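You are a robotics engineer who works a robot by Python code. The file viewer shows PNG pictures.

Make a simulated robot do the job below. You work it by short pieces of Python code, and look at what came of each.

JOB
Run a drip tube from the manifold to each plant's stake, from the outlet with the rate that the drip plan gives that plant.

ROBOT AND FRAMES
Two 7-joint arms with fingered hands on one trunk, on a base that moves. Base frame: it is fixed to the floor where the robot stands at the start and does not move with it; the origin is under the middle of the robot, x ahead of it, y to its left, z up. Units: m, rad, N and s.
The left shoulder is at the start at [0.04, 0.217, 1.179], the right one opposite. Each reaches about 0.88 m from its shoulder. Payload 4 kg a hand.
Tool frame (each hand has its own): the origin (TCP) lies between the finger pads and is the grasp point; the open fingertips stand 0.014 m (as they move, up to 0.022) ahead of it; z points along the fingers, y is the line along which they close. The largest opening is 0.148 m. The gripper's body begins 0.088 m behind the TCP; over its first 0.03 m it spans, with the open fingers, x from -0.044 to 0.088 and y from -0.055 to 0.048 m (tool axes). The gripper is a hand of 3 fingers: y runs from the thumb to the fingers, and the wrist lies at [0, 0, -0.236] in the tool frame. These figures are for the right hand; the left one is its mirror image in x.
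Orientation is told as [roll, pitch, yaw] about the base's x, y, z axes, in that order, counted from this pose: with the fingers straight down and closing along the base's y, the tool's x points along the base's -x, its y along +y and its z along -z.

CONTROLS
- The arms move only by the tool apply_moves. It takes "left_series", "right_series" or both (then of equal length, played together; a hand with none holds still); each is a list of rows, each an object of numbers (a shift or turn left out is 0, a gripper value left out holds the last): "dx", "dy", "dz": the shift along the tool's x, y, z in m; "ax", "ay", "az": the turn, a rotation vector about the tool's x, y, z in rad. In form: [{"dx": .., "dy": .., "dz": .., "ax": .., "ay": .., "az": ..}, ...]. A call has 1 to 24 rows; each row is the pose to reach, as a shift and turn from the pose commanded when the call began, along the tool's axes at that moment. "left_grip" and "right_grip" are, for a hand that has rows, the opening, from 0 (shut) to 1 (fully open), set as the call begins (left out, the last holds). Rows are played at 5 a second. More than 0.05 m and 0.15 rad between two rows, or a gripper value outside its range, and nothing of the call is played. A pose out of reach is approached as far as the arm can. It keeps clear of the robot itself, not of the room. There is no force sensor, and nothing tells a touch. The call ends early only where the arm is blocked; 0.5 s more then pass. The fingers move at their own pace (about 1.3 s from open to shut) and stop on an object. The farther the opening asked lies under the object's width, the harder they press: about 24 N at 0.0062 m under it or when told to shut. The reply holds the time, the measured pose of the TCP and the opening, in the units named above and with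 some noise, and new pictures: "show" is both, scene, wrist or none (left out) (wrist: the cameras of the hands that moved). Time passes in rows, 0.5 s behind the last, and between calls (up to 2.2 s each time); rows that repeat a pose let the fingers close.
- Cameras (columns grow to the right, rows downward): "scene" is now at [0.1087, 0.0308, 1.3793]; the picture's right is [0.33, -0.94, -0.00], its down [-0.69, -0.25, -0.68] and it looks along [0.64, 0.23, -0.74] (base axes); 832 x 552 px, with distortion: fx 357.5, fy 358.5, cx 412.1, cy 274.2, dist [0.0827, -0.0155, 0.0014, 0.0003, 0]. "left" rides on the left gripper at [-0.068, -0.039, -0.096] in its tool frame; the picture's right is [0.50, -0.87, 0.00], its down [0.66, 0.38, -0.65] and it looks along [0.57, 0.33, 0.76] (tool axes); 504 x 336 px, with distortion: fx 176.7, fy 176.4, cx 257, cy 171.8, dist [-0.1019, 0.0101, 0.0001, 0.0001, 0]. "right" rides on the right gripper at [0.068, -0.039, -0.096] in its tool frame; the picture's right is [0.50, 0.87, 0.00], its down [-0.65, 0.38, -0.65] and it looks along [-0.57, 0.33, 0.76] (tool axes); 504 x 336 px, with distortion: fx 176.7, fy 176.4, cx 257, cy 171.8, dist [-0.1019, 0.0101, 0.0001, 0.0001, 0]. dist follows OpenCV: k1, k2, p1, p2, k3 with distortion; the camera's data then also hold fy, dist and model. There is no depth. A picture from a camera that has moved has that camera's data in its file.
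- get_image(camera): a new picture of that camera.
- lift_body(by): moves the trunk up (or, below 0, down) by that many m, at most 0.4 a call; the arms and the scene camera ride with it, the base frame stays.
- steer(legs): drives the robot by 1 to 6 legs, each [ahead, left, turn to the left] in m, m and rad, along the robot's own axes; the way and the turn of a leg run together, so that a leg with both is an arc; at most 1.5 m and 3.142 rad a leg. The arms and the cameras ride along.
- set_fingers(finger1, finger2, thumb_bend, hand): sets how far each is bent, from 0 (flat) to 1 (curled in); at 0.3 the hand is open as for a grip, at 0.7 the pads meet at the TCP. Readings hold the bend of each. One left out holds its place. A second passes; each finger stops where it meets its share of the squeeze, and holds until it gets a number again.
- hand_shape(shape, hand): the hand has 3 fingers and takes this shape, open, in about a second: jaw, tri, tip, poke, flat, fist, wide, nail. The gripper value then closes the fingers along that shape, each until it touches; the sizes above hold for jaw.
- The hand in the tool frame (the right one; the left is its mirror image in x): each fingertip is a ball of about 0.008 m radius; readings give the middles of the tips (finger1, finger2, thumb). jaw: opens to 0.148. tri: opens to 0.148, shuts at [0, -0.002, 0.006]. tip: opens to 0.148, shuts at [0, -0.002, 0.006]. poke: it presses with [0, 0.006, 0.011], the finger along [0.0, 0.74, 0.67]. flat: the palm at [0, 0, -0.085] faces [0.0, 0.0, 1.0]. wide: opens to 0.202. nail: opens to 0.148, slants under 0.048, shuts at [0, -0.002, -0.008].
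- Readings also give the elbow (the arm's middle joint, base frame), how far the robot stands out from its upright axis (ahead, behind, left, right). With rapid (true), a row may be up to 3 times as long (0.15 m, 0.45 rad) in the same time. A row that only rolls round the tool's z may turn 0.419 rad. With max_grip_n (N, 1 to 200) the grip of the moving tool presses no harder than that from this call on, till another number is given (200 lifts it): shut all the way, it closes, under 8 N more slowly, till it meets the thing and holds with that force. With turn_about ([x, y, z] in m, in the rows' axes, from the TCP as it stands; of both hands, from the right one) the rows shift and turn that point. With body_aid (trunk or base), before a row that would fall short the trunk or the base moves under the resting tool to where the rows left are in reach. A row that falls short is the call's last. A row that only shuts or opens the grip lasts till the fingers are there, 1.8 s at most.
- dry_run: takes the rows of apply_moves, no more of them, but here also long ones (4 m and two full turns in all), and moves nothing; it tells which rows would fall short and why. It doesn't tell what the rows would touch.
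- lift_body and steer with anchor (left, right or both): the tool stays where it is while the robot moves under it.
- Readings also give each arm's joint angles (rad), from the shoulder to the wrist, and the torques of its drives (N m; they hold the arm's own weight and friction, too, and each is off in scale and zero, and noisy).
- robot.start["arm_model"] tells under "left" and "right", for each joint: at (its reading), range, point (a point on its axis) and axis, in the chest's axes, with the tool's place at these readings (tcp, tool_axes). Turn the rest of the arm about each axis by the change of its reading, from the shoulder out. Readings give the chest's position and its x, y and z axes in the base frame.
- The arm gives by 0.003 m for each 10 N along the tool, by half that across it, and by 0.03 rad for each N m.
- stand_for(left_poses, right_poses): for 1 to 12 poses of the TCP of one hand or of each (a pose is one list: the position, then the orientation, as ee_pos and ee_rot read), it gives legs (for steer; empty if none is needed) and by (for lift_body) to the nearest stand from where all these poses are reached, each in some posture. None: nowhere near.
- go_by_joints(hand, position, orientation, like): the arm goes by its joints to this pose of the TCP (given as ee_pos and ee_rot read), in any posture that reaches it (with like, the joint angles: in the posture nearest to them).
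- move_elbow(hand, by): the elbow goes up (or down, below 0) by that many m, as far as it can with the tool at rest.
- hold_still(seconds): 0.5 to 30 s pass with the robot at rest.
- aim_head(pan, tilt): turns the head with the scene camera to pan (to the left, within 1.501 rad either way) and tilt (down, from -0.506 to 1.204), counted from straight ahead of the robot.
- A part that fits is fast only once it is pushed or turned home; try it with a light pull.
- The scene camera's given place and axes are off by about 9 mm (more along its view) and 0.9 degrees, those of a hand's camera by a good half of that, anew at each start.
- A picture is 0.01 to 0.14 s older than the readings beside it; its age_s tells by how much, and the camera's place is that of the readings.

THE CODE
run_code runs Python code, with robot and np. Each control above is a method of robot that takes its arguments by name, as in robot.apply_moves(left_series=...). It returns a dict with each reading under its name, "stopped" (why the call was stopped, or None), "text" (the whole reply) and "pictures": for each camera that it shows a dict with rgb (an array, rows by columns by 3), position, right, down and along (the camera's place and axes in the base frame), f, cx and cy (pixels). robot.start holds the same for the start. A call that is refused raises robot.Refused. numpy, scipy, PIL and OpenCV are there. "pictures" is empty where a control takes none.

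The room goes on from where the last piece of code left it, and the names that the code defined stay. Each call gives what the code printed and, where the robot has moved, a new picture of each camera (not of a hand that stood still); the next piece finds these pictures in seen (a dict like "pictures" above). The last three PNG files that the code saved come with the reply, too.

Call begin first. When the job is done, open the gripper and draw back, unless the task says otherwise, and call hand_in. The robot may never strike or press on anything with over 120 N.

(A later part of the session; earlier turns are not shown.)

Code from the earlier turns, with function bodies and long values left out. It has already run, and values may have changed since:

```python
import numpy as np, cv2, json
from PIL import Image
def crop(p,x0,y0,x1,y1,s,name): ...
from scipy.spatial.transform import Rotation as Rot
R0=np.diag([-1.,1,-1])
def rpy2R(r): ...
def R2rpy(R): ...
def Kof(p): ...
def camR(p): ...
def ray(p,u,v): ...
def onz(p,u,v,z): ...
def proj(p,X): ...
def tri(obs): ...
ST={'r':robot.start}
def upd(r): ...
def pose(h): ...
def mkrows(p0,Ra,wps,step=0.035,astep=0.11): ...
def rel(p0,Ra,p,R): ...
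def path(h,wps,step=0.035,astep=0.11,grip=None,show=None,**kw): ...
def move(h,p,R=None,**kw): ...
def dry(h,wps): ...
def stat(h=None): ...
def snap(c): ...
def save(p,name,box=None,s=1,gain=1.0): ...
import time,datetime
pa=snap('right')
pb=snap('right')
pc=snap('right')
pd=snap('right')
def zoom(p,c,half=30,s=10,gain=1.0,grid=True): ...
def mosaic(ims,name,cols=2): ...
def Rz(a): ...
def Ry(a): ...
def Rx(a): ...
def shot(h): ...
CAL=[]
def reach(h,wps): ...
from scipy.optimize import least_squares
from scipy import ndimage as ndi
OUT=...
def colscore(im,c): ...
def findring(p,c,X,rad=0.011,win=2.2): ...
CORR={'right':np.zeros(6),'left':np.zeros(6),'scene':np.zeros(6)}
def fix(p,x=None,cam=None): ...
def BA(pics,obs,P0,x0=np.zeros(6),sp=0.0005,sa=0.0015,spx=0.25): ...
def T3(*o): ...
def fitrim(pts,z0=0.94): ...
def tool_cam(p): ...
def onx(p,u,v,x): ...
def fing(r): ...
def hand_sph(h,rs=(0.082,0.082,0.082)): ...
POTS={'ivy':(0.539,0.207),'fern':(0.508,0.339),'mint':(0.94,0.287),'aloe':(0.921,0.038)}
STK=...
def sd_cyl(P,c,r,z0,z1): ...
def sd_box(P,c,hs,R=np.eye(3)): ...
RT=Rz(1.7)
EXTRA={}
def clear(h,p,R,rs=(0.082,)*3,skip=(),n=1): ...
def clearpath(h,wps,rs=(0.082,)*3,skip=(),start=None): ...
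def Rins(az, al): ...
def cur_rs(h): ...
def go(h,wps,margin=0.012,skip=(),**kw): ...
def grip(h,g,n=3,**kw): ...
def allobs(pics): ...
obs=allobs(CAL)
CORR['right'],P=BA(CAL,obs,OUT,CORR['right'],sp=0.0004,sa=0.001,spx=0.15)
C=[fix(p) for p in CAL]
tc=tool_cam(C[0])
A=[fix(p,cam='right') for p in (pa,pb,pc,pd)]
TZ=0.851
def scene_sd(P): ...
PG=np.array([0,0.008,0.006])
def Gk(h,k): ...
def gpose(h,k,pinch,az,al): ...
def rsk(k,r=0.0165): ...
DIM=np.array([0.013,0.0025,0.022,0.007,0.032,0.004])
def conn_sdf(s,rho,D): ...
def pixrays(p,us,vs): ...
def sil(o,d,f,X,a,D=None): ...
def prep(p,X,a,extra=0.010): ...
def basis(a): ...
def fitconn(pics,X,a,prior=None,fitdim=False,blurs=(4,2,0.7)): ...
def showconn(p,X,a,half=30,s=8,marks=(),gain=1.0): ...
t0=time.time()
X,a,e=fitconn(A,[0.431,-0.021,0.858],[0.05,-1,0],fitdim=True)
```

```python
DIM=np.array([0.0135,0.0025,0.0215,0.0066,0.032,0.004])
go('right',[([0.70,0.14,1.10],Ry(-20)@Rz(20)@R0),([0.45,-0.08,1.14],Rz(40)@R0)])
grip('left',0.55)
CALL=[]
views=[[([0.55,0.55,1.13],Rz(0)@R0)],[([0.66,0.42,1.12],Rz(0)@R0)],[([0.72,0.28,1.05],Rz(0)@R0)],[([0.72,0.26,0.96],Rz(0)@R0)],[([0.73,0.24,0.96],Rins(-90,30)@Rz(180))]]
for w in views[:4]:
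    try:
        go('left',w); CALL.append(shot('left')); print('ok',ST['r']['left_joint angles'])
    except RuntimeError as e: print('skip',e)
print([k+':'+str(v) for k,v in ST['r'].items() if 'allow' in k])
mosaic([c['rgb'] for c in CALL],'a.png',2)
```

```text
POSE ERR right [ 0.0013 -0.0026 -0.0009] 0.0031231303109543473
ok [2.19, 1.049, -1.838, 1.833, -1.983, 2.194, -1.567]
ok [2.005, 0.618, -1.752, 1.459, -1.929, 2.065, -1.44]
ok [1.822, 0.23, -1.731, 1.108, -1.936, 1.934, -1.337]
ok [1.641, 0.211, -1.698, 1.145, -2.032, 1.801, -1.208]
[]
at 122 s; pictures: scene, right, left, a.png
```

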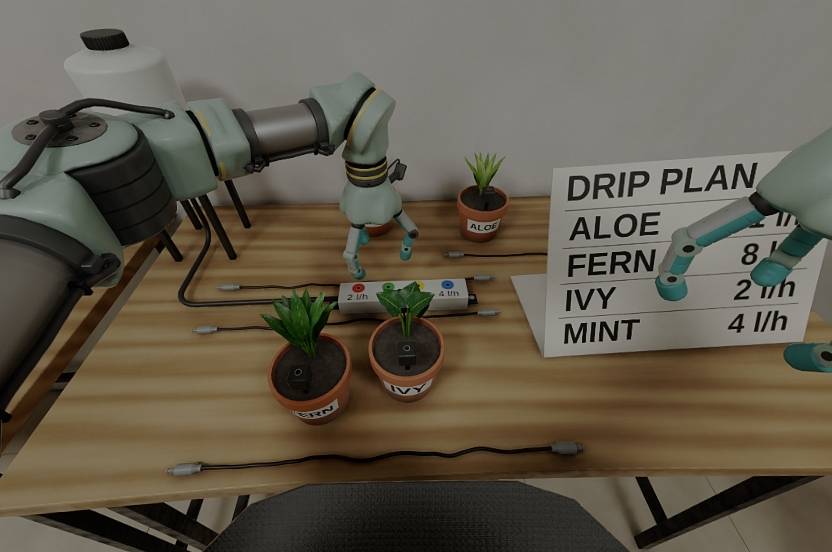

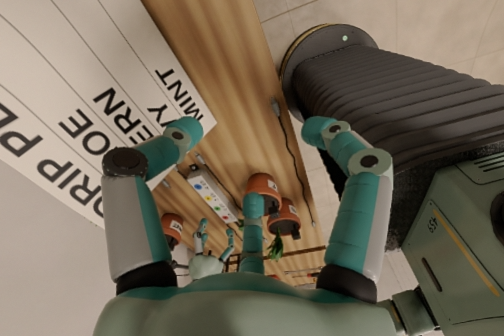

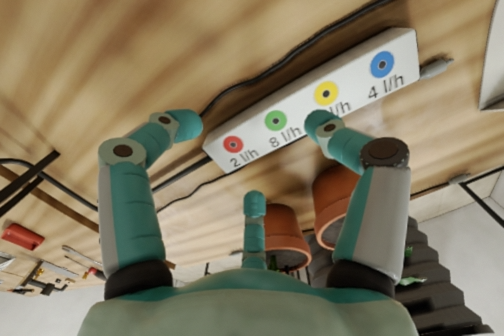

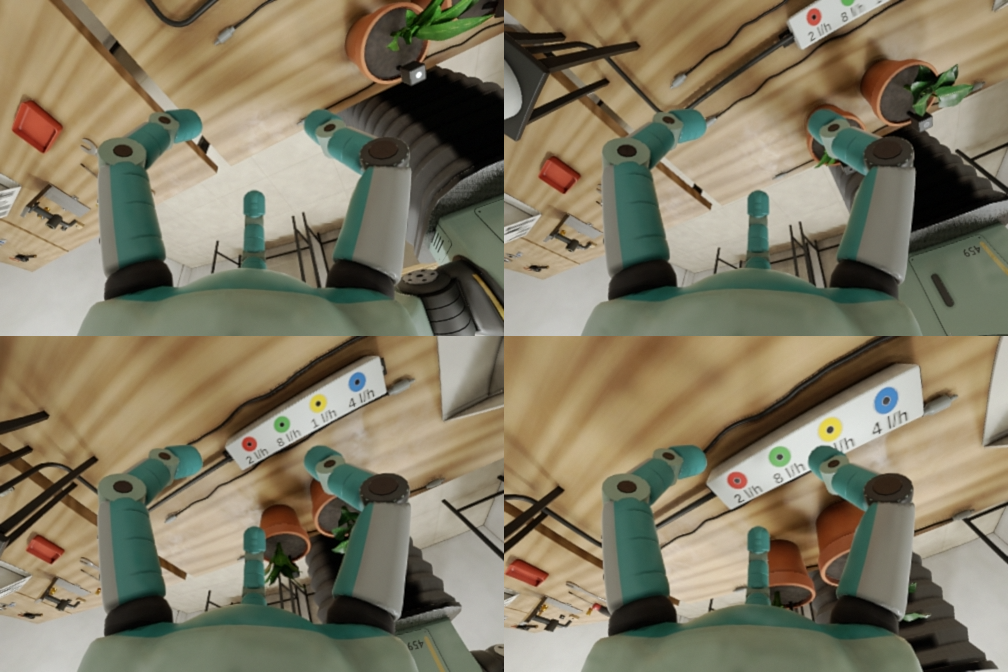

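```python
views=[[([0.73,0.22,0.95],Rz(-60)@R0)],[([0.74,0.22,0.98],Rz(0)@R0),([0.72,0.2,0.96],Rz(50)@R0)],[([0.73,0.18,0.97],Ry(-10)@Rz(110)@R0)],[([0.73,0.24,0.97],Rins(-90,20))],[([0.73,0.27,0.96],Rins(-95,42))],[([0.73,0.2,1.07],Rins(-90,30))],[([0.76,0.22,1.02],Rins(-45,35))],[([0.72,0.3,1.13],Rins(-45,20))]]
for w in views:
    try:
        go('left',w); CALL.append(shot('left')); print('ok',ST['r']['left_joint angles'])
    except RuntimeError as e: print('skip',e)
mosaic([c['rgb'] for c in CALL[4:]],'a.png',3)
def allobs(pics,tol=7):
    obs=[]
    for i,p in enumerate(pics):
        q=fix(p)
        for c in OUT:
            u=findring(q,c,OUT[c])
            if u is not None and np.linalg.norm(u-proj(q,OUT[c]))<tol: obs.append((i,c,u))
    return obs
obsl=allobs(CALL,14); print(len(obsl))
CORR['left'],P=BA(CALL,obsl,OUT,sp=0.0004,sa=0.001,spx=0.15)
```

```text
ok [1.66, 0.07, -1.801, 0.967, -1.901, 1.726, -2.274]
ok [1.632, 0.058, -1.667, 0.998, -2.053, 1.84, -0.339]
ok [1.569, 0.07, -1.504, 1.141, -2.349, 1.874, 0.817]
ok [1.381, 0.284, -1.134, 1.157, -2.286, 1.925, 1.766]
ok [1.196, 0.398, -0.885, 1.112, -2.054, 1.822, 1.494]
ok [1.491, 0.239, -1.025, 1.101, -2.176, 1.967, 1.773]
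ok [1.227, 0.312, -0.881, 1.529, -2.662, 1.806, 2.754]
ok [1.609, 0.419, -1.042, 1.426, -2.482, 2.21, 2.546]
35
corr [ 0.0034  0.0052 -0.004  -0.0009 -0.0016 -0.0002] sd [0.0005 0.0006 0.0007 0.0017 0.0027 0.002 ] rms px 0.07459794935697615
pose err rms [0.0004 0.0004 0.0006 0.0005 0.0005 0.0004]
red [0.7042 0.2976 0.885 ] [0.0003 0.0003 0.0008]
green [0.706  0.2413 0.8851] [0.0002 0.0002 0.0008]
yellow [0.7077 0.1852 0.8851] [0.0002 0.0003 0.0008]
blue [0.7094 0.1296 0.8856] [0.0003 0.0004 0.0008]
at 145 s; pictures: scene, left, a.png
```

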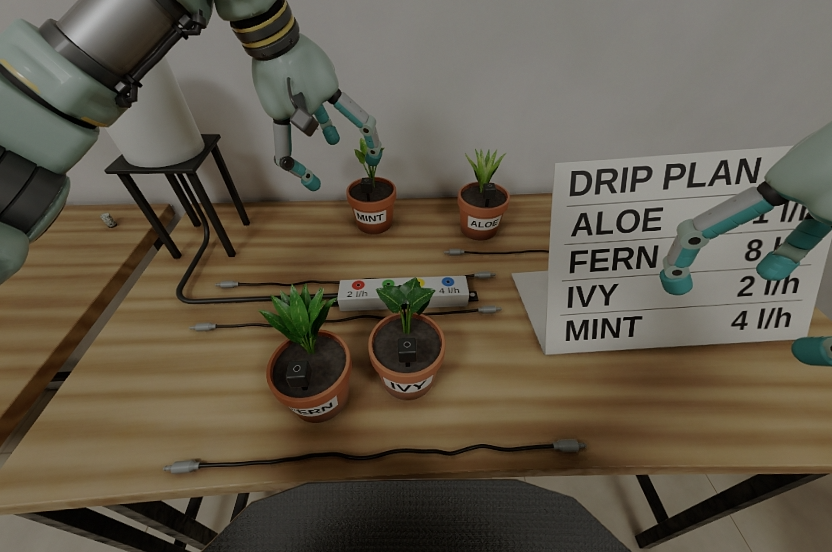

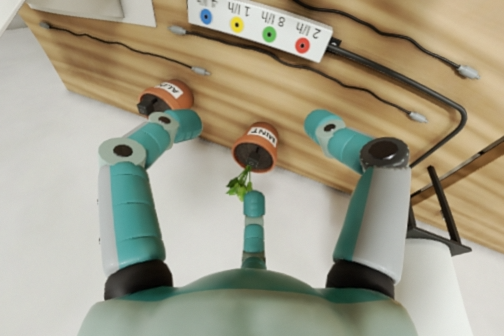

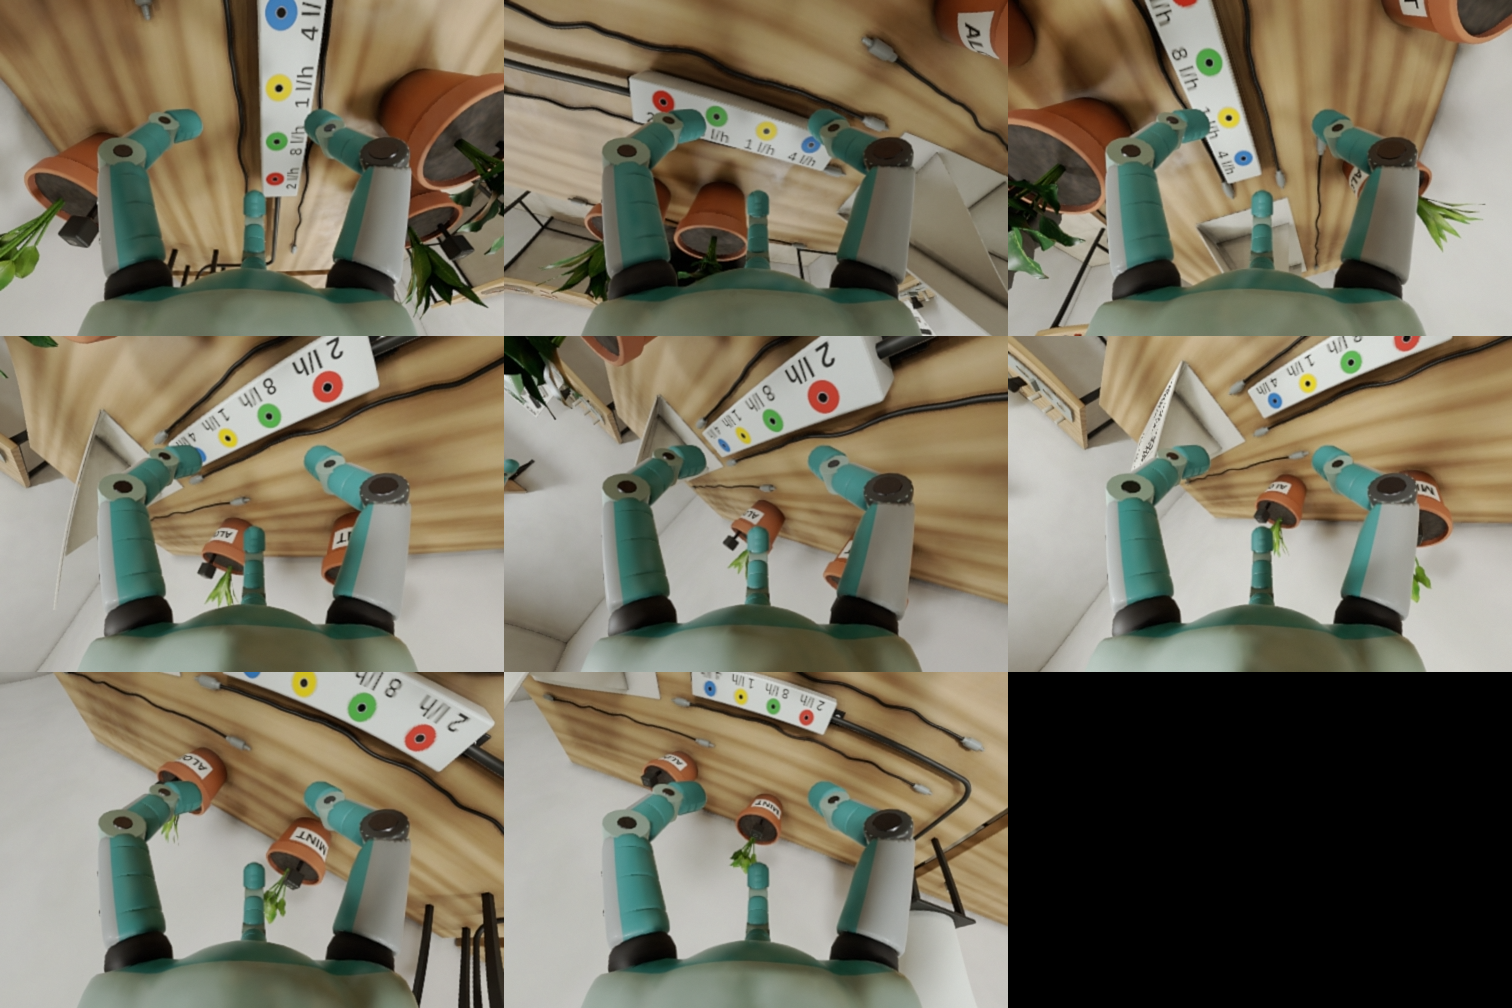

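```python
def BA2(pics,obs,P0,sp=0.0004,sa=0.001,spx=0.15):
    names=list(P0); n=len(pics); cams=['right','left']; o=12
    def f(v):
        P={k:v[o+3*j:o+3+3*j] for j,k in enumerate(names)}; E=v[o+3*len(names):].reshape(n,6)
        qs=[fix(p,v[6*cams.index(p['cam']):][:6]+E[i]) for i,p in enumerate(pics)]
        res=[(proj(qs[i],P[c])-q)/spx for i,c,q in obs]
        return np.concatenate(res+[v[:3]/0.005,v[3:6]/0.01,v[6:9]/0.005,v[9:12]/0.01,(E[:,:3]/sp).ravel(),(E[:,3:]/sa).ravel()])
    v0=np.concatenate([CORR['right'],CORR['left']]+[P0[k] for k in names]+[np.zeros(6*n)])
    s=least_squares(f,v0,loss='soft_l1',f_scale=2,x_scale=1e-3,max_nfev=15)
    sd=np.sqrt(np.diag(np.linalg.inv(s.jac.T@s.jac)))
    print(s.x[:12],sd[:12],np.sqrt(np.mean((s.fun[:2*len(obs)]*spx)**2)))
    return s.x[:6],s.x[6:12],{k:s.x[o+3*j:o+3+3*j] for j,k in enumerate(names)}
t0=time.time()
CORR['right'],CORR['left'],P=BA2(CAL+CALL,obs+[(i+len(CAL),c,q) for i,c,q in obsl],OUT); print(P,time.time()-t0); OUT.update(P)
C=[fix(p) for p in CAL]; CL=[fix(p) for p in CALL]
def meanmount(Cs):
    ts=[tool_cam(p) for p in Cs]; q=dict(ts[0]); q['position']=np.mean([t['position'] for t in ts],0)
    q['right'],q['down'],q['along']=Rot.from_matrix([camR(t) for t in ts]).mean().as_matrix().T; q.pop('raw'); return q
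MOUNT={'right':meanmount(C),'left':meanmount(CL)}
for h in MOUNT: print(h,MOUNT[h]['position'])
# overlay of fingertip balls
def tipoverlay(p,name,box=(130,80,380,240),s=4):
    im=cv2.resize(p['rgb'][box[1]:box[3],box[0]:box[2]],None,fx=s,fy=s,interpolation=cv2.INTER_CUBIC).copy(); m=MOUNT[p['cam']]
    for t in p['tips']:
        q=(proj(m,t)-box[:2]+.5)*s; rr=0.008*m['f']/((t-m['position'])@m['along'])*s
        cv2.circle(im,(int(q[0]),int(q[1])),int(rr),(255,0,0),1)
    return im
mosaic([tipoverlay(C[13],''),tipoverlay(CL[3],'')],'a.png',1)
```

```text
[ 0.003   0.0012 -0.009  -0.008   0.0043 -0.0019  0.0031  0.0061 -0.0044  0.0002 -0.0013  0.0005] [0.0003 0.0005 0.0004 0.001  0.0011 0.0012 0.0004 0.0004 0.0004 0.0015 0.0017 0.0013] 0.10755548091987854
{'red': array([0.7042, 0.2979, 0.8864]), 'green': array([0.7059, 0.2418, 0.8866]), 'yellow': array([0.7076, 0.1859, 0.8865]), 'blue': array([0.7092, 0.1301, 0.8867])} 69.48158550262451
right [ 0.0736 -0.0391 -0.1045]
left [-0.0649 -0.0412 -0.1028]
at 145 s; pictures: a.png
```

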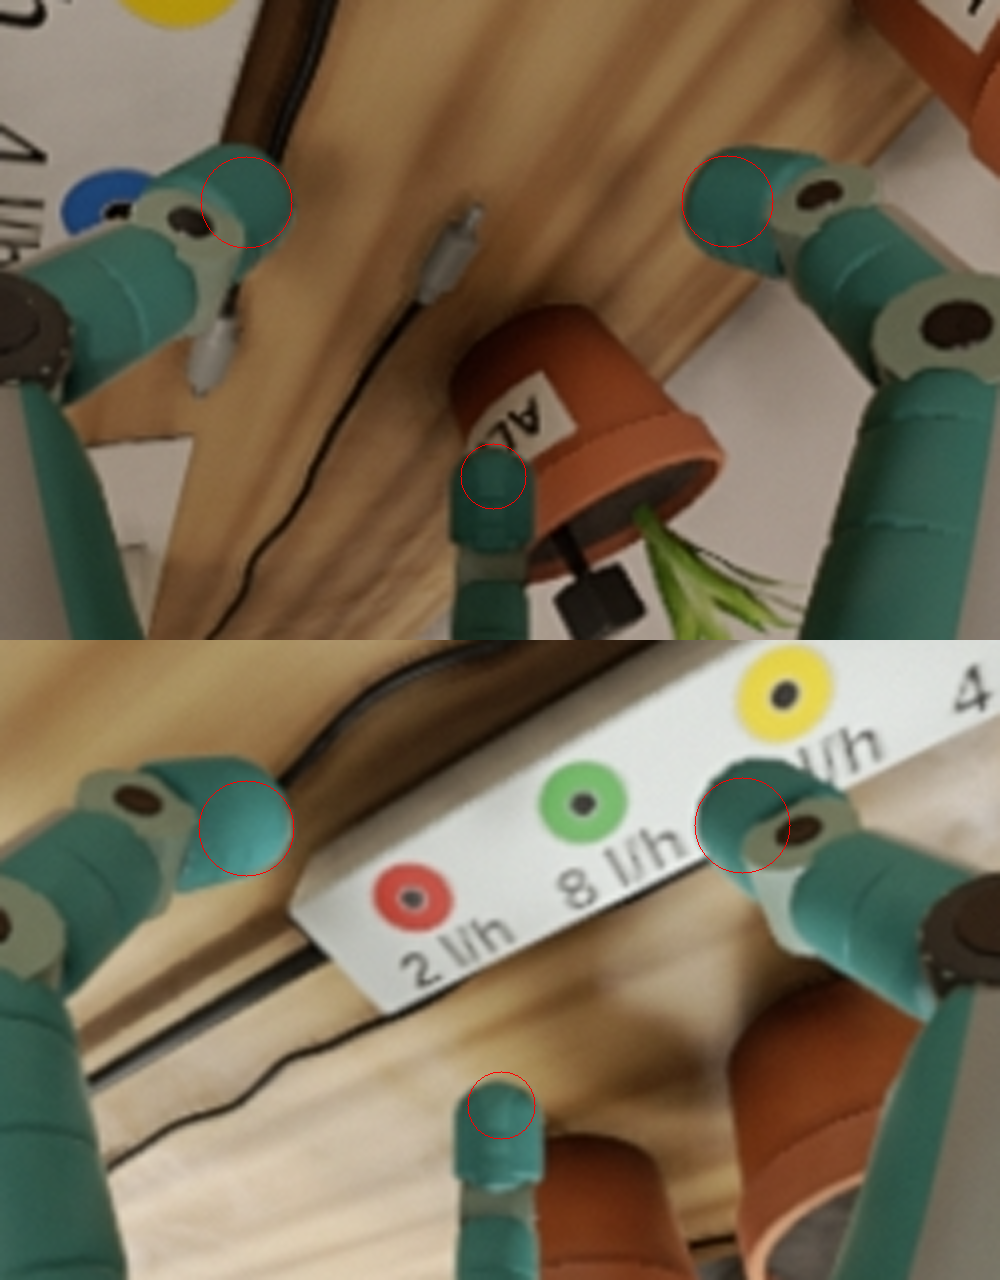

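```python
def tryviews(h,views,margin=0.012):
    out=[]
    for w in views:
        try:
            go(h,w,margin); out.append(fix(shot(h))); print('ok',ST['r'][h+'_joint angles'])
        except RuntimeError as e: print('skip',str(e)[:150])
    return out
V1=tryviews('left',[[([0.55,0.36,1.12],Rins(-70,20)),([0.475,0.32,1.065],Rins(-70,20))],[([0.47,0.34,1.04],Rins(-90,35))],[([0.47,0.27,1.07],Rz(120)@R0)],[([0.49,0.21,1.06],Rz(120)@R0)],[([0.50,0.19,1.065],Rins(-90,20))],[([0.48,0.25,1.08],Rz(60)@R0)],[([0.49,0.32,1.08],Rz(0)@R0)]])
mosaic([zoom(p,proj(p,STK['fern']),25,6,1.5)[0] for p in V1],'a.png',4)
mosaic([zoom(p,proj(p,STK['ivy']),25,6,1.5)[0] for p in V1],'b.png',4)
```

```text
ok [1.328, 0.665, -0.789, 2.389, -2.248, 2.311, 2.752]
skip clearance (0.0026, 'plant_fern', 'f29')
ok [1.707, 0.424, -1.265, 2.178, -2.058, 2.238, 1.525]
skip clearance (0.0106, 'plant_ivy', 'th9')
ok [1.4, 0.321, -0.976, 2.098, -2.295, 2.215, 2.522]
ok [1.799, 0.382, -1.382, 2.11, -1.965, 2.089, 0.531]
ok [1.899, 0.599, -1.517, 2.164, -1.857, 1.972, -0.632]
at 163 s; pictures: scene, left, a.png, b.png
```

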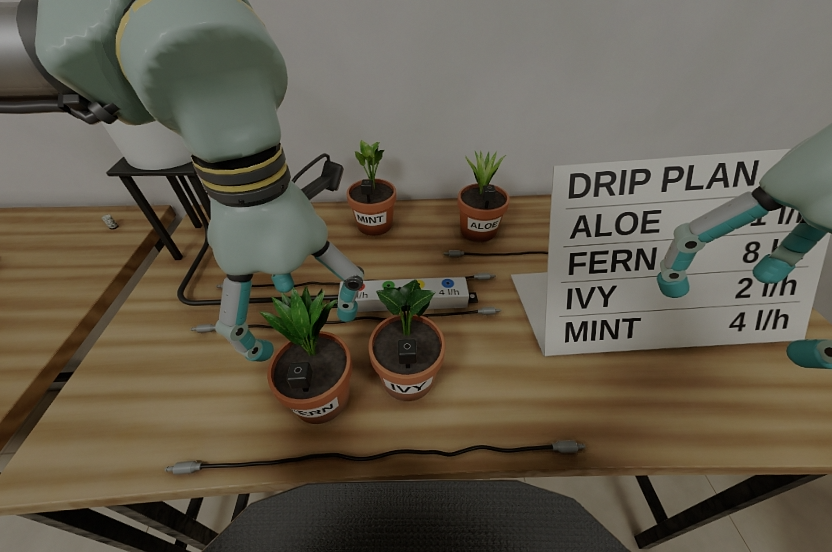

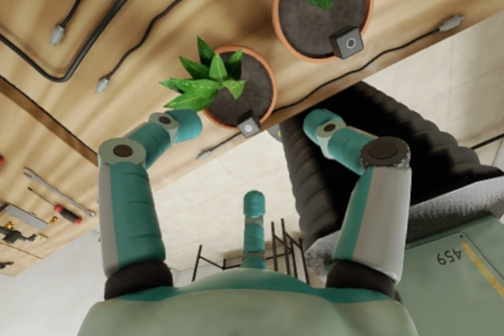

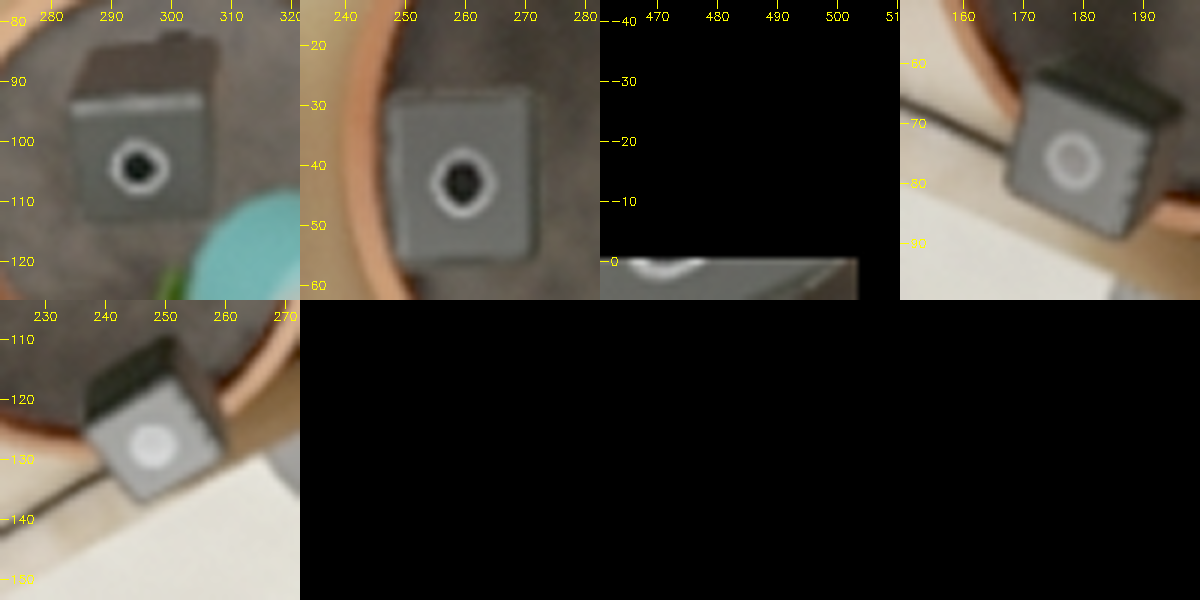

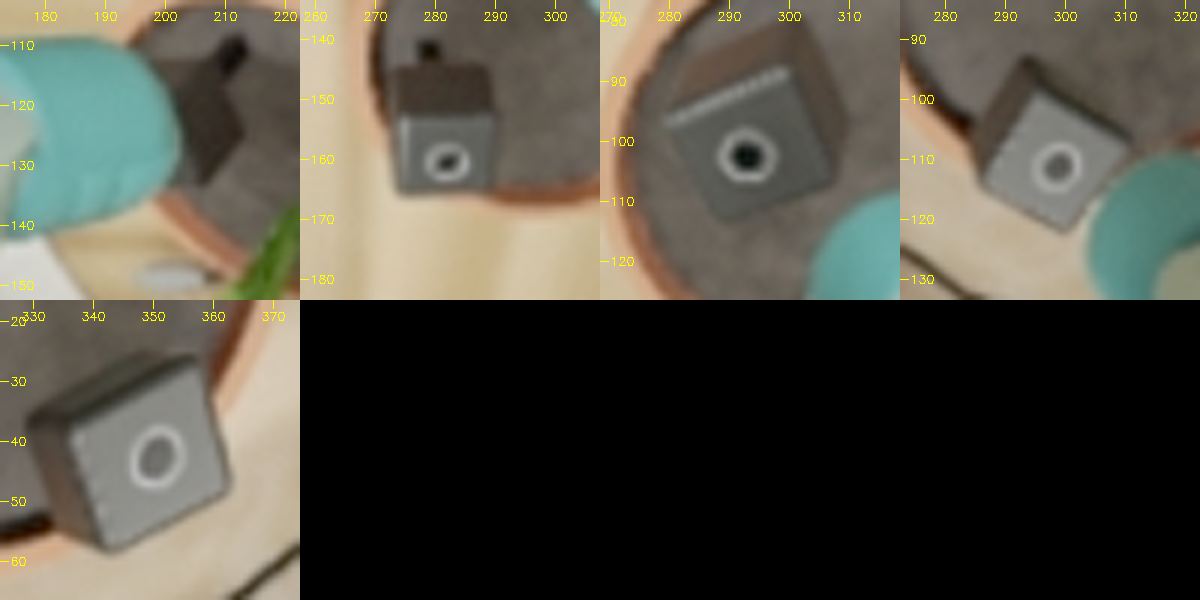

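```python
def findstake(p,X,rng=0.006):
    g=p['rgb'].astype(float).mean(2); th=np.linspace(0,2*np.pi,24,endpoint=False); ci=np.c_[np.cos(th),np.sin(th),0*th]
    def sc(c):
        uv=proj(p,np.r_[c+ci*0.0039,c+ci*0.0064]); 
        v=ndi.map_coordinates(g,[uv[:,1],uv[:,0]],order=1,mode='constant',cval=np.nan)
        d=v[:24]-v[24:]
        return -99 if np.isnan(d).any() else np.mean(d)*0.5+np.percentile(d,15)*0.5
    c=np.array(X,float)
    for R_,st in((rng,0.001),(0.001,0.0002)):
        gs=np.arange(-R_,R_+1e-9,st); best=max((sc(c+[a,b,0]),a,b) for a in gs for b in gs); c=c+[best[1],best[2],0]
    return proj(p,c),best[0]
def locstake(k,pics,thr=12,rng=0.006):
    o=[]
    for p in pics:
        if (STK[k]-p['position'])@p['along']<0.03: continue
        uv,s=findstake(p,STK[k],rng)
        if s>thr: o.append((p,*uv))
    X,e=tri(o); print(k,X,len(o),np.array(e).tolist()); return X
STK['fern']=locstake('fern',V1)
STK['ivy']=locstake('ivy',V1+[C[i] for i in(1,2,3,11)])
```

```text
fern [0.4735 0.3364 0.9878] 4 [[-0.9, -0.1], [0.4, -1.3], [-0.9, -1.0], [1.2, -0.1]]
ivy [0.5053 0.2049 0.9856] 8 [[1.6, -1.0], [1.4, 0.5], [0.0, -2.9], [-0.7, -1.5], [-0.3, -0.6], [3.8, 2.1], [5.2, -4.9], [0.8, 0.6]]
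at 163 s; pictures: none, as the robot has not moved
```

```python
go('left',[([0.42,0.62,1.13],Rz(30)@R0)])
r=upd(robot.steer(legs=[[0,0.15,0]]))
print(r['robot x, y, heading'],r['right_ee_pos'],r['left_ee_pos'])
r=upd(robot.set_fingers(finger1=0.6,finger2=0.6,thumb_bend=1.0,hand='right'))
r=upd(robot.hold_still(seconds=1)); print(r['right_fingertips'],r['right_bend'])
def Rpick(az,t):
    # connector points toward azimuth az; hand leans t deg over the tube side; third finger on the tip side
    return Rz(az)@Ry(-t)@Rz(90)@R0
def ppose(h,k,pinch,az,t):
    G=Rpick(az,t); return np.array(pinch)-G@PG, G@Gk(h,k)
print(Rpick(90,50))
for k in ('th','f1'):
  for t in (45,50,55):
    for az in (90,100):
        print(k,t,az,clear('right',*ppose('right',k,[0.638,0.557,0.860],az,t),rsk(k),n=3))
print(r['right_joint angles'])
```

```text
[0.1217, 0.3502, -0.005] [0.4506, 0.0677, 1.1387] [0.4211, 0.7707, 1.1303]
[[0.0234, 0.0132, 0.0065], [-0.0235, 0.0128, 0.0062], [-0.0004, 0.0268, -0.0418]] [0.6, 0.6, 1.0]
[[ 1.     -0.      0.    ]
 [-0.     -0.6428  0.766 ]
 [-0.     -0.766  -0.6428]]
th 45 90 [(0.0008, 'table', 'f19'), (0.0056, 'plant_fern', 'body-0.24'), (0.0652, 'pot_fern', 'body-0.24')]
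th 45 100 [(0.0008, 'table', 'f19'), (0.0327, 'plant_fern', 'body-0.24'), (0.0837, 'tank', 'cam')]
th 50 90 [(-0.0003, 'plant_fern', 'body-0.24'), (0.0008, 'table', 'f19'), (0.0511, 'pot_fern', 'body-0.24')]
th 50 100 [(0.0008, 'table', 'f19'), (0.0303, 'plant_fern', 'body-0.24'), (0.0752, 'pot_fern', 'body-0.24')]
th 55 90 [(-0.004, 'plant_fern', 'body-0.24'), (0.0008, 'table', 'f19'), (0.038, 'pot_fern', 'body-0.24')]
th 55 100 [(0.0008, 'table', 'f19'), (0.0296, 'plant_fern', 'body-0.24'), (0.0629, 'manifold', 'body-0.24')]
f1 45 90 [(0.0008, 'table', 'th9'), (0.0056, 'plant_fern', 'body-0.24'), (0.0652, 'pot_fern', 'body-0.24')]
f1 45 100 [(0.0008, 'table', 'th9'), (0.0327, 'plant_fern', 'body-0.24'), (0.0856, 'pot_fern', 'body-0.24')]
f1 50 90 [(-0.0003, 'plant_fern', 'body-0.24'), (0.0008, 'table', 'th9'), (0.0511, 'pot_fern', 'body-0.24')]
f1 50 100 [(0.0008, 'table', 'th9'), (0.0303, 'plant_fern', 'body-0.24'), (0.0752, 'pot_fern', 'body-0.24')]
f1 55 90 [(-0.004, 'plant_fern', 'body-0.24'), (0.0008, 'table', 'th9'), (0.038, 'pot_fern', 'body-0.24')]
f1 55 100 [(0.0008, 'table', 'th9'), (0.0296, 'plant_fern', 'body-0.24'), (0.0629, 'manifold', 'body-0.24')]
[2.101, 1.075, -1.511, 2.222, -1.883, 2.299, 1.255]
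at 171 s; pictures: scene, right, left
```

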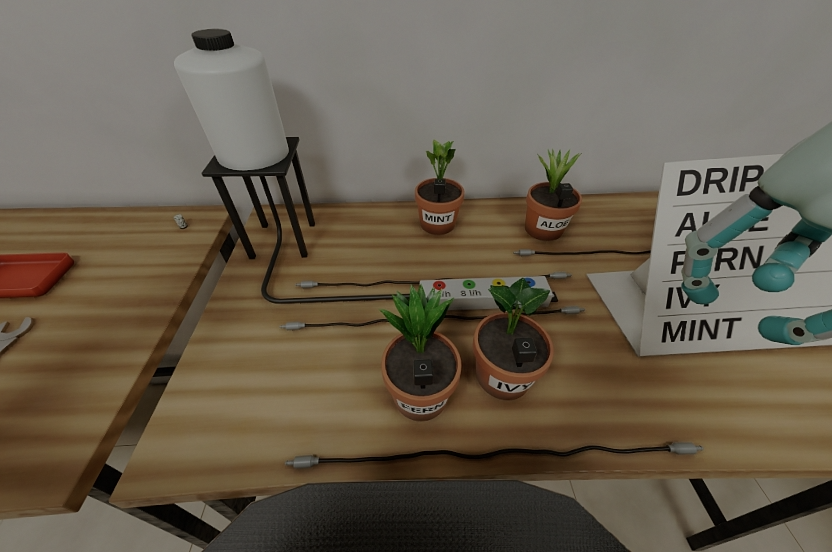

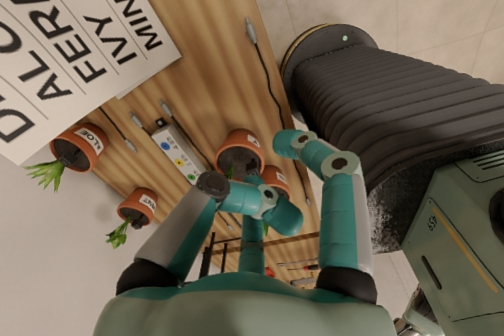

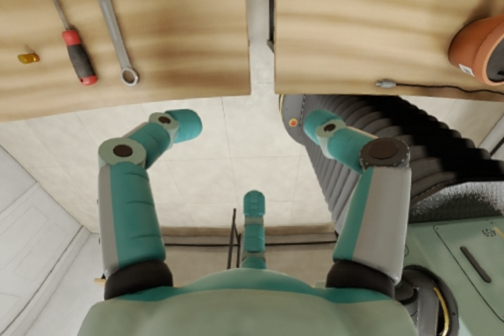

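```python
def armclear(h):
    p,R=pose(h); w=p+R@[0,0,-0.236]; e=np.array(ST['r'][h+'_elbow'])
    P=np.array([w+(e-w)*t for t in np.linspace(0,1,12)]); rad=np.r_[0.06,0.055,[0.048]*7,0.055,0.06,0.065]
    return min((round(float((d-rad).min()),4),k) for k,d in scene_sd(P).items() if k!='column')
def info(h):
    r=ST['r']; print(h,r[h+'_ee_pos'],'q',r[h+'_joint angles'],'elbow',r[h+'_elbow'],'arm',armclear(h),'hand',clear(h,*pose(h),cur_rs(h)))
upd(robot.lift_body(by=0.07))
go('right',[([0.55,0.35,1.2],Rz(100)@R0),([0.62,0.53,1.08],Rpick(92,10))]); info('right')
v1=fix(shot('right'))
go('right',[ppose('right','th',[0.638,0.557,0.93],92,20)]); info('right')
v2=fix(shot('right'))
go('right',[ppose('right','th',[0.638,0.557,0.90],94,38)]); info('right')
v3=fix(shot('right'))
X=np.array([0.638,0.566,0.858]);a=np.array([-0.03,1,0])
mosaic([zoom(v,proj(v,X),30,8)[0] for v in (v1,v2,v3)],'a.png',3)
for v in (v1,v2,v3): print([ (c,np.round(findring(v,c,OUT[c])-proj(v,OUT[c]),1)) for c in OUT if findring(v,c,OUT[c]) is not None])
```

```text
right [0.6204, 0.5325, 1.0799] q [1.74, -0.185, -1.665, 1.101, -1.806, 1.642, -0.827] elbow [0.5112, 0.2281, 1.3193] arm (0.1523, 'tank') hand (0.1002, 'tank', 'cam')
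right [0.6375, 0.5633, 0.9382] q [1.414, -0.192, -1.67, 0.986, -1.866, 1.306, -0.834] elbow [0.5061, 0.2374, 1.2026] arm (0.0904, 'plant_fern') hand (0.0688, 'table', 'f19')
right [0.6387, 0.5595, 0.9094] q [1.211, -0.028, -1.494, 1.098, -1.834, 1.079, -0.951] elbow [0.502, 0.1723, 1.1341] arm (0.0227, 'plant_fern') hand (0.0374, 'table', 'f29')
[('red', array([0.2, 0.3])), ('green', array([0.3, 0.3])), ('yellow', array([0.4, 0.4])), ('blue', array([0.5, 0.4]))]
[('red', array([-0.3,  0.2]))]
[]
at 183 s; pictures: scene, right, left, a.png
```

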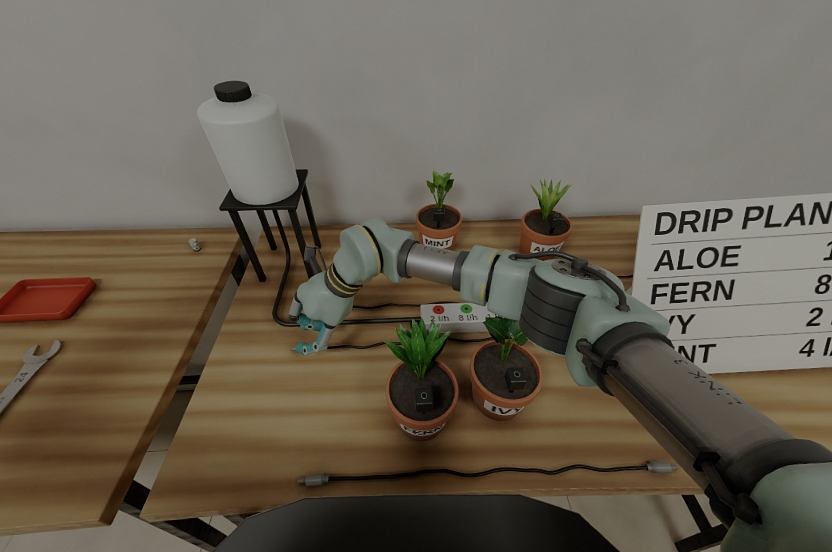

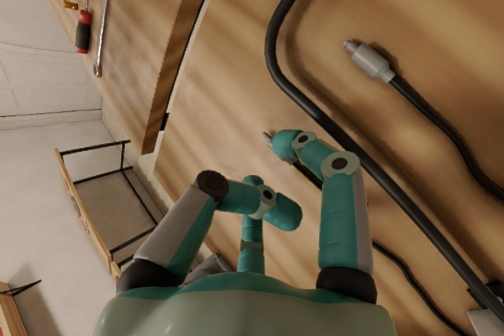

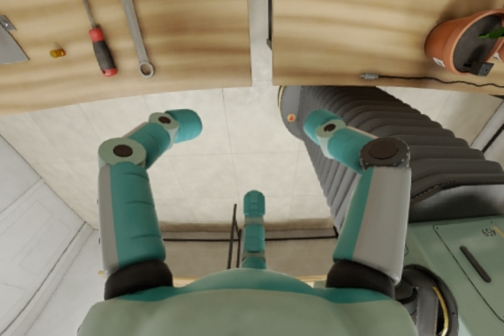

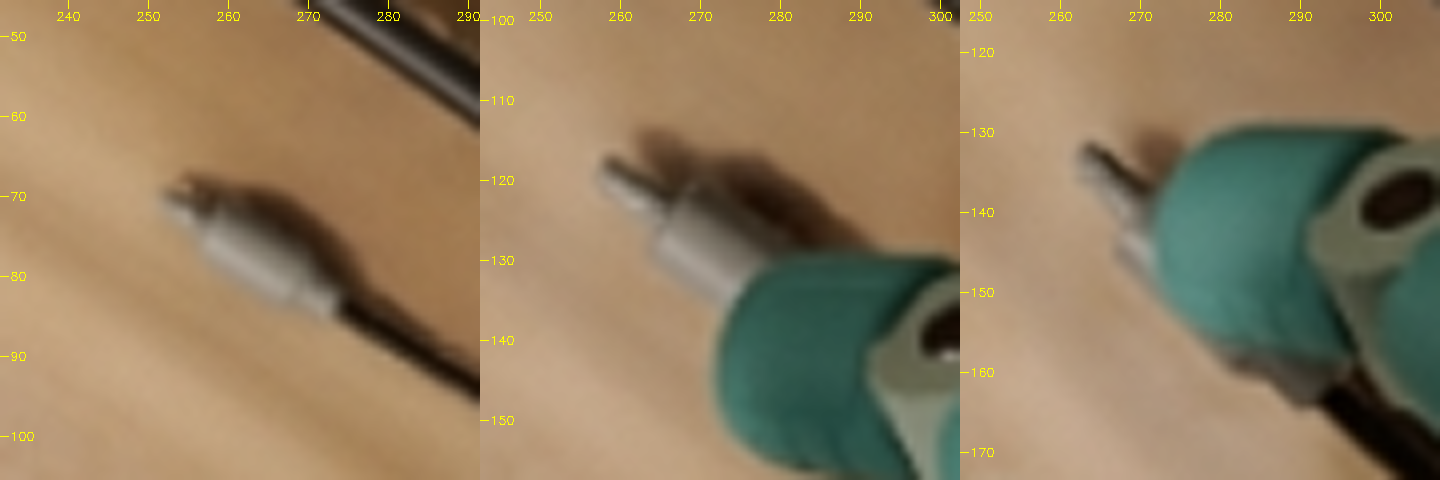

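```python
tp=tri([(v1,251.6,69.8),(v2,257.5,118.2),(v3,262.6,132.8)]); tl=tri([(v1,273.5,83.6),(v3,292,162.7)])
print(tp,tl)
ZA=0.858
for v,uv in [(v1,(251.6,69.8)),(v2,(257.5,118.2)),(v3,(262.6,132.8)),(v1,(273.5,83.6)),(v3,(292,162.7))]: print(onz(v,*uv,ZA))
r=upd(robot.lift_body(by=0.05,anchor='right')); info('right')
r=upd(robot.move_elbow(hand='right',by=0.05)); info('right')
print(r['text'])
```

```text
(array([0.6369, 0.5859, 0.8617]), [array([-0.1,  0.2]), array([0.1, 0.8]), array([ 0.2, -1.2])]) (array([0.6404, 0.5427, 0.8675]), [array([0.1, 0.1]), array([-0.1, -0.3])])
[0.6366 0.5863 0.858 ]
[0.6362 0.5869 0.858 ]
[0.634  0.5865 0.858 ]
[0.6389 0.5426 0.858 ]
[0.6357 0.5432 0.858 ]
right [0.6383, 0.5602, 0.9115] q [1.127, -0.065, -1.499, 0.977, -1.82, 1.028, -1.052] elbow [0.4878, 0.1858, 1.1574] arm (0.029, 'plant_fern') hand (0.0395, 'table', 'f29')
right [0.6378, 0.5606, 0.9118] q [1.311, -0.084, -1.888, 0.986, -1.311, 0.759, -1.047] elbow [0.5088, 0.1944, 1.2064] arm (0.0393, 'plant_fern') hand (0.0398, 'table', 'f29')
t: 185.7
left_ee_pos: [0.4223, 0.7712, 1.2509]
left_ee_rot: [-0.003, 0.004, 0.52]
left_gripper_width: 0.0809
left_shape: jaw
left_bend: [0.48, 0.48, 0.48]
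left_fingertips: [[-0.0412, 0.0242, 0.0059], [0.0417, 0.0228, 0.0069], [0.0005, -0.0485, 0.0062]]
left_joint angles: [2.368, 1.424, -1.775, 2.129, -2.243, 2.646, -1.367]
left_joint torques: [6.25, -10.97, 5.12, -1.84, -0.07, -0.1, 0.1]
left_elbow: [0.2202, 0.9228, 1.362]
right_ee_pos: [0.6378, 0.5606, 0.9118]
right_ee_rot: [-0.662, 0.001, -3.068]
right_gripper_width: 0.0374
right_shape: fingers
right_bend: [0.6, 0.6, 0.99]
right_fingertips: [[0.0234, 0.0132, 0.0065], [-0.0235, 0.0128, 0.0062], [-0.0001, 0.0282, -0.0383]]
right_joint angles: [1.311, -0.084, -1.888, 0.986, -1.311, 0.759, -1.047]
right_joint torques: [17.73, -1.65, 6.43, -1.51, 0.21, -0.18, 0.0]
right_elbow: [0.5088, 0.1944, 1.2064]
trunk travel left (down, up): [-0.481, 0.025]
robot x, y, heading: [0.1217, 0.3501, -0.005]
stands out: [0.616, 0.276, 0.646, 0.276]
chest position: [0.1252, 0.354, 1.3079]
chest axes: [[1.0, 0.0005, -0.0039], [-0.0005, 1.0, -0.0024], [0.0039, 0.0024, 1.0]]
head pan, tilt: [-0.002, 0.799]
at 186 s; pictures: scene, left
```

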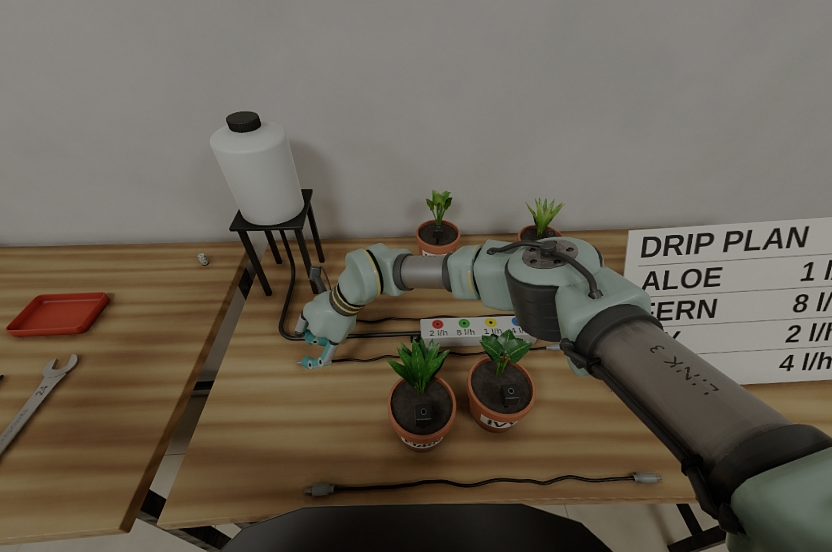

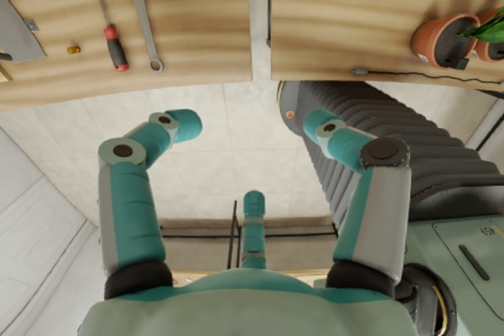

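```python
def avgpose(h,n=4):
    ps=[];Rs=[]
    for i in range(n):
        upd(robot.hold_still(seconds=0.5)); p,R=pose(h); ps.append(p);Rs.append(R)
    return np.mean(ps,0),Rot.from_matrix(Rs).mean().as_matrix()
CMD={}
def sync(h,n=4): CMD[h]=avgpose(h,n); return CMD[h]
def cmove(h,p,R=None,step=0.01,astep=0.06,hold=0,**kw):
    p0,Ra=CMD[h]; R=Ra if R is None else R
    rows=mkrows(p0,Ra,[(p,R)],step,astep); rows+=[rows[-1]]*hold
    while rows:
        ch,rows=rows[:24],rows[24:]
        r=upd(robot.apply_moves(**{h+'_series':[rel(p0,Ra,a,b) for a,b in ch]},**kw))
        p0,Ra=ch[-1]; CMD[h]=(p0,Ra)
        if r['stopped']: break
    return r
def cshift(h,d,**kw): return cmove(h,CMD[h][0]+np.array(d),**kw)
def lag(h):
    p,R=pose(h); return (p-CMD[h][0])*1000, np.degrees(Rot.from_matrix(R@CMD[h][1].T).as_rotvec())
def tipsw(h):
    p,R=pose(h); return p+np.array(ST['r'][h+'_fingertips'])@R.T
sync('right')
cmove('right',*ppose('right','th',[0.6365,0.560,0.875],94,38)); info('right'); print(lag('right'))
for i in range(9):
    r=cshift('right',[0,0,-0.002])
    print(i,tipsw('right')[:2,2],lag('right'),r['right_joint torques'])
    if lag('right')[0][2]>1.8: break
info('right')
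v4=fix(shot('right'))
Image.fromarray(zoom(v4,(255,145),50,8)[0]).save('a.png')
```

```text
right [0.6379, 0.5606, 0.8826] q [1.25, -0.108, -1.887, 0.915, -1.314, 0.747, -1.094] elbow [0.4965, 0.2036, 1.184] arm (0.0168, 'plant_fern') hand (0.0106, 'table', 'f29')
(array([ 1.5821, -2.0038, -2.0534]), array([-0.2261, -0.2449, -0.2996]))
0 [0.8685 0.8689] (array([ 1.3821, -1.3038, -0.9534]), array([-0.1765, -0.1269, -0.1847])) [17.78, -2.39, 5.71, -1.17, 0.34, -0.24, 0.03]
1 [0.8667 0.8671] (array([ 2.2821,  0.2962, -0.7534]), array([-0.23  , -0.1878, -0.2995])) [17.42, -2.72, 5.87, -1.11, 0.34, -0.24, 0.01]
2 [0.8644 0.8648] (array([-0.0179, -1.5038, -1.0534]), array([-0.23  , -0.1878, -0.2995])) [17.56, -2.6, 5.55, -1.0, 0.28, -0.27, 0.03]
3 [0.8626 0.863 ] (array([ 1.4821, -2.0038, -0.8534]), array([-0.23  , -0.1878, -0.2995])) [17.69, -2.48, 5.48, -0.79, 0.28, -0.31, 0.07]
4 [0.8624 0.8607] (array([ 1.2821, -0.4038, -1.1534]), array([-0.2337, -0.1308, -0.1848])) [17.83, -1.52, 5.09, -1.27, 0.08, -0.55, 0.09]
5 [0.8582 0.859 ] (array([ 0.4821, -1.4038, -0.7534]), array([-0.1084, -0.2942, -0.4713])) [17.16, -1.19, 4.89, -1.67, 0.07, -0.43, -0.02]
6 [0.8619 0.86  ] (array([-2.0179, -0.5038,  1.7466]), array([-0.2146, -0.4164, -0.3   ])) [17.8, 0.88, 3.59, -2.95, -0.52, -0.79, 0.12]
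7 [0.8601 0.86  ] (array([-0.2179, -0.2038,  3.5466]), array([-0.1844, -0.0123, -0.3564])) [15.51, 0.58, 2.7, -2.69, -0.79, -0.54, -0.02]
right [0.6361, 0.5624, 0.8722] q [1.215, -0.129, -1.874, 0.852, -1.302, 0.759, -1.148] elbow [0.4934, 0.2107, 1.1754] arm (0.0072, 'plant_fern') hand (0.0004, 'table', 'f29')
at 195 s; pictures: scene, right, a.png
```

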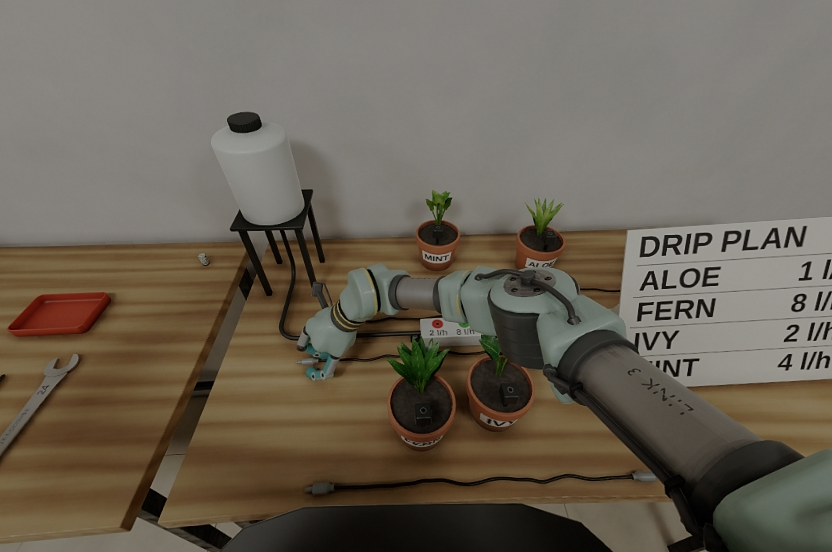

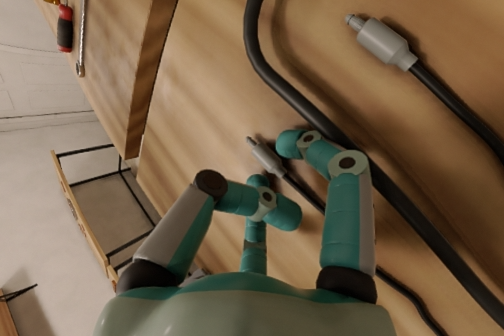

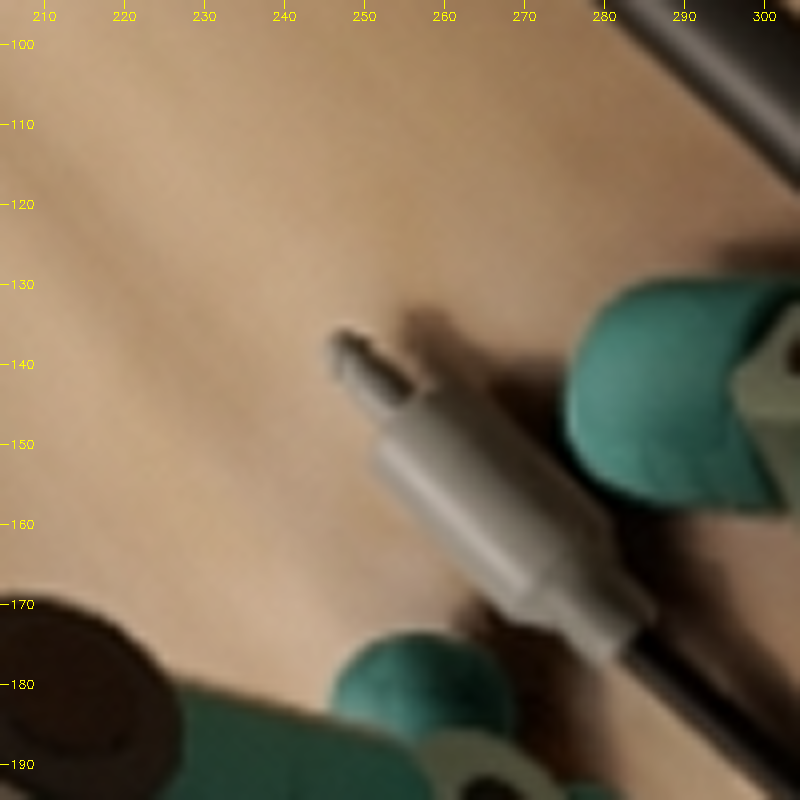

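```python
print(ST['r']['right_fingertips'])
print(onz(v4,246.6,136.8,ZA),onz(v4,283,175,ZA),tipsw('right'))
r=cshift('right',[0,0,0.004]); print(r['right_joint torques'],r['right_fingertips'])
pp,RR=avgpose('right'); print('pinch',pp+RR@PG)
v5=fix(shot('right'))
Image.fromarray(showconn(v5,onz(v4,246.6,136.8,ZA)-np.array([0,0.0135,0]),np.array([0.,1,0]),50,8,marks=[pp+RR@PG])).save('a.png')
```

```text
[[0.0253, 0.016, 0.0046], [-0.0183, 0.0162, 0.0043], [-0.0001, 0.028, -0.0382]]
[0.6377 0.5862 0.858 ] [0.6391 0.5424 0.858 ] [[0.6594 0.5554 0.8589]
 [0.6159 0.5521 0.8591]
 [0.6364 0.5181 0.8854]]
[18.66, 3.01, 3.57, -3.69, -0.94, -1.22, 0.0] [[0.0245, 0.0163, 0.0054], [-0.0192, 0.0167, 0.0056], [-0.0001, 0.028, -0.0382]]
pinch [0.6367 0.559  0.8622]
at 198 s; pictures: scene, right, a.png
```

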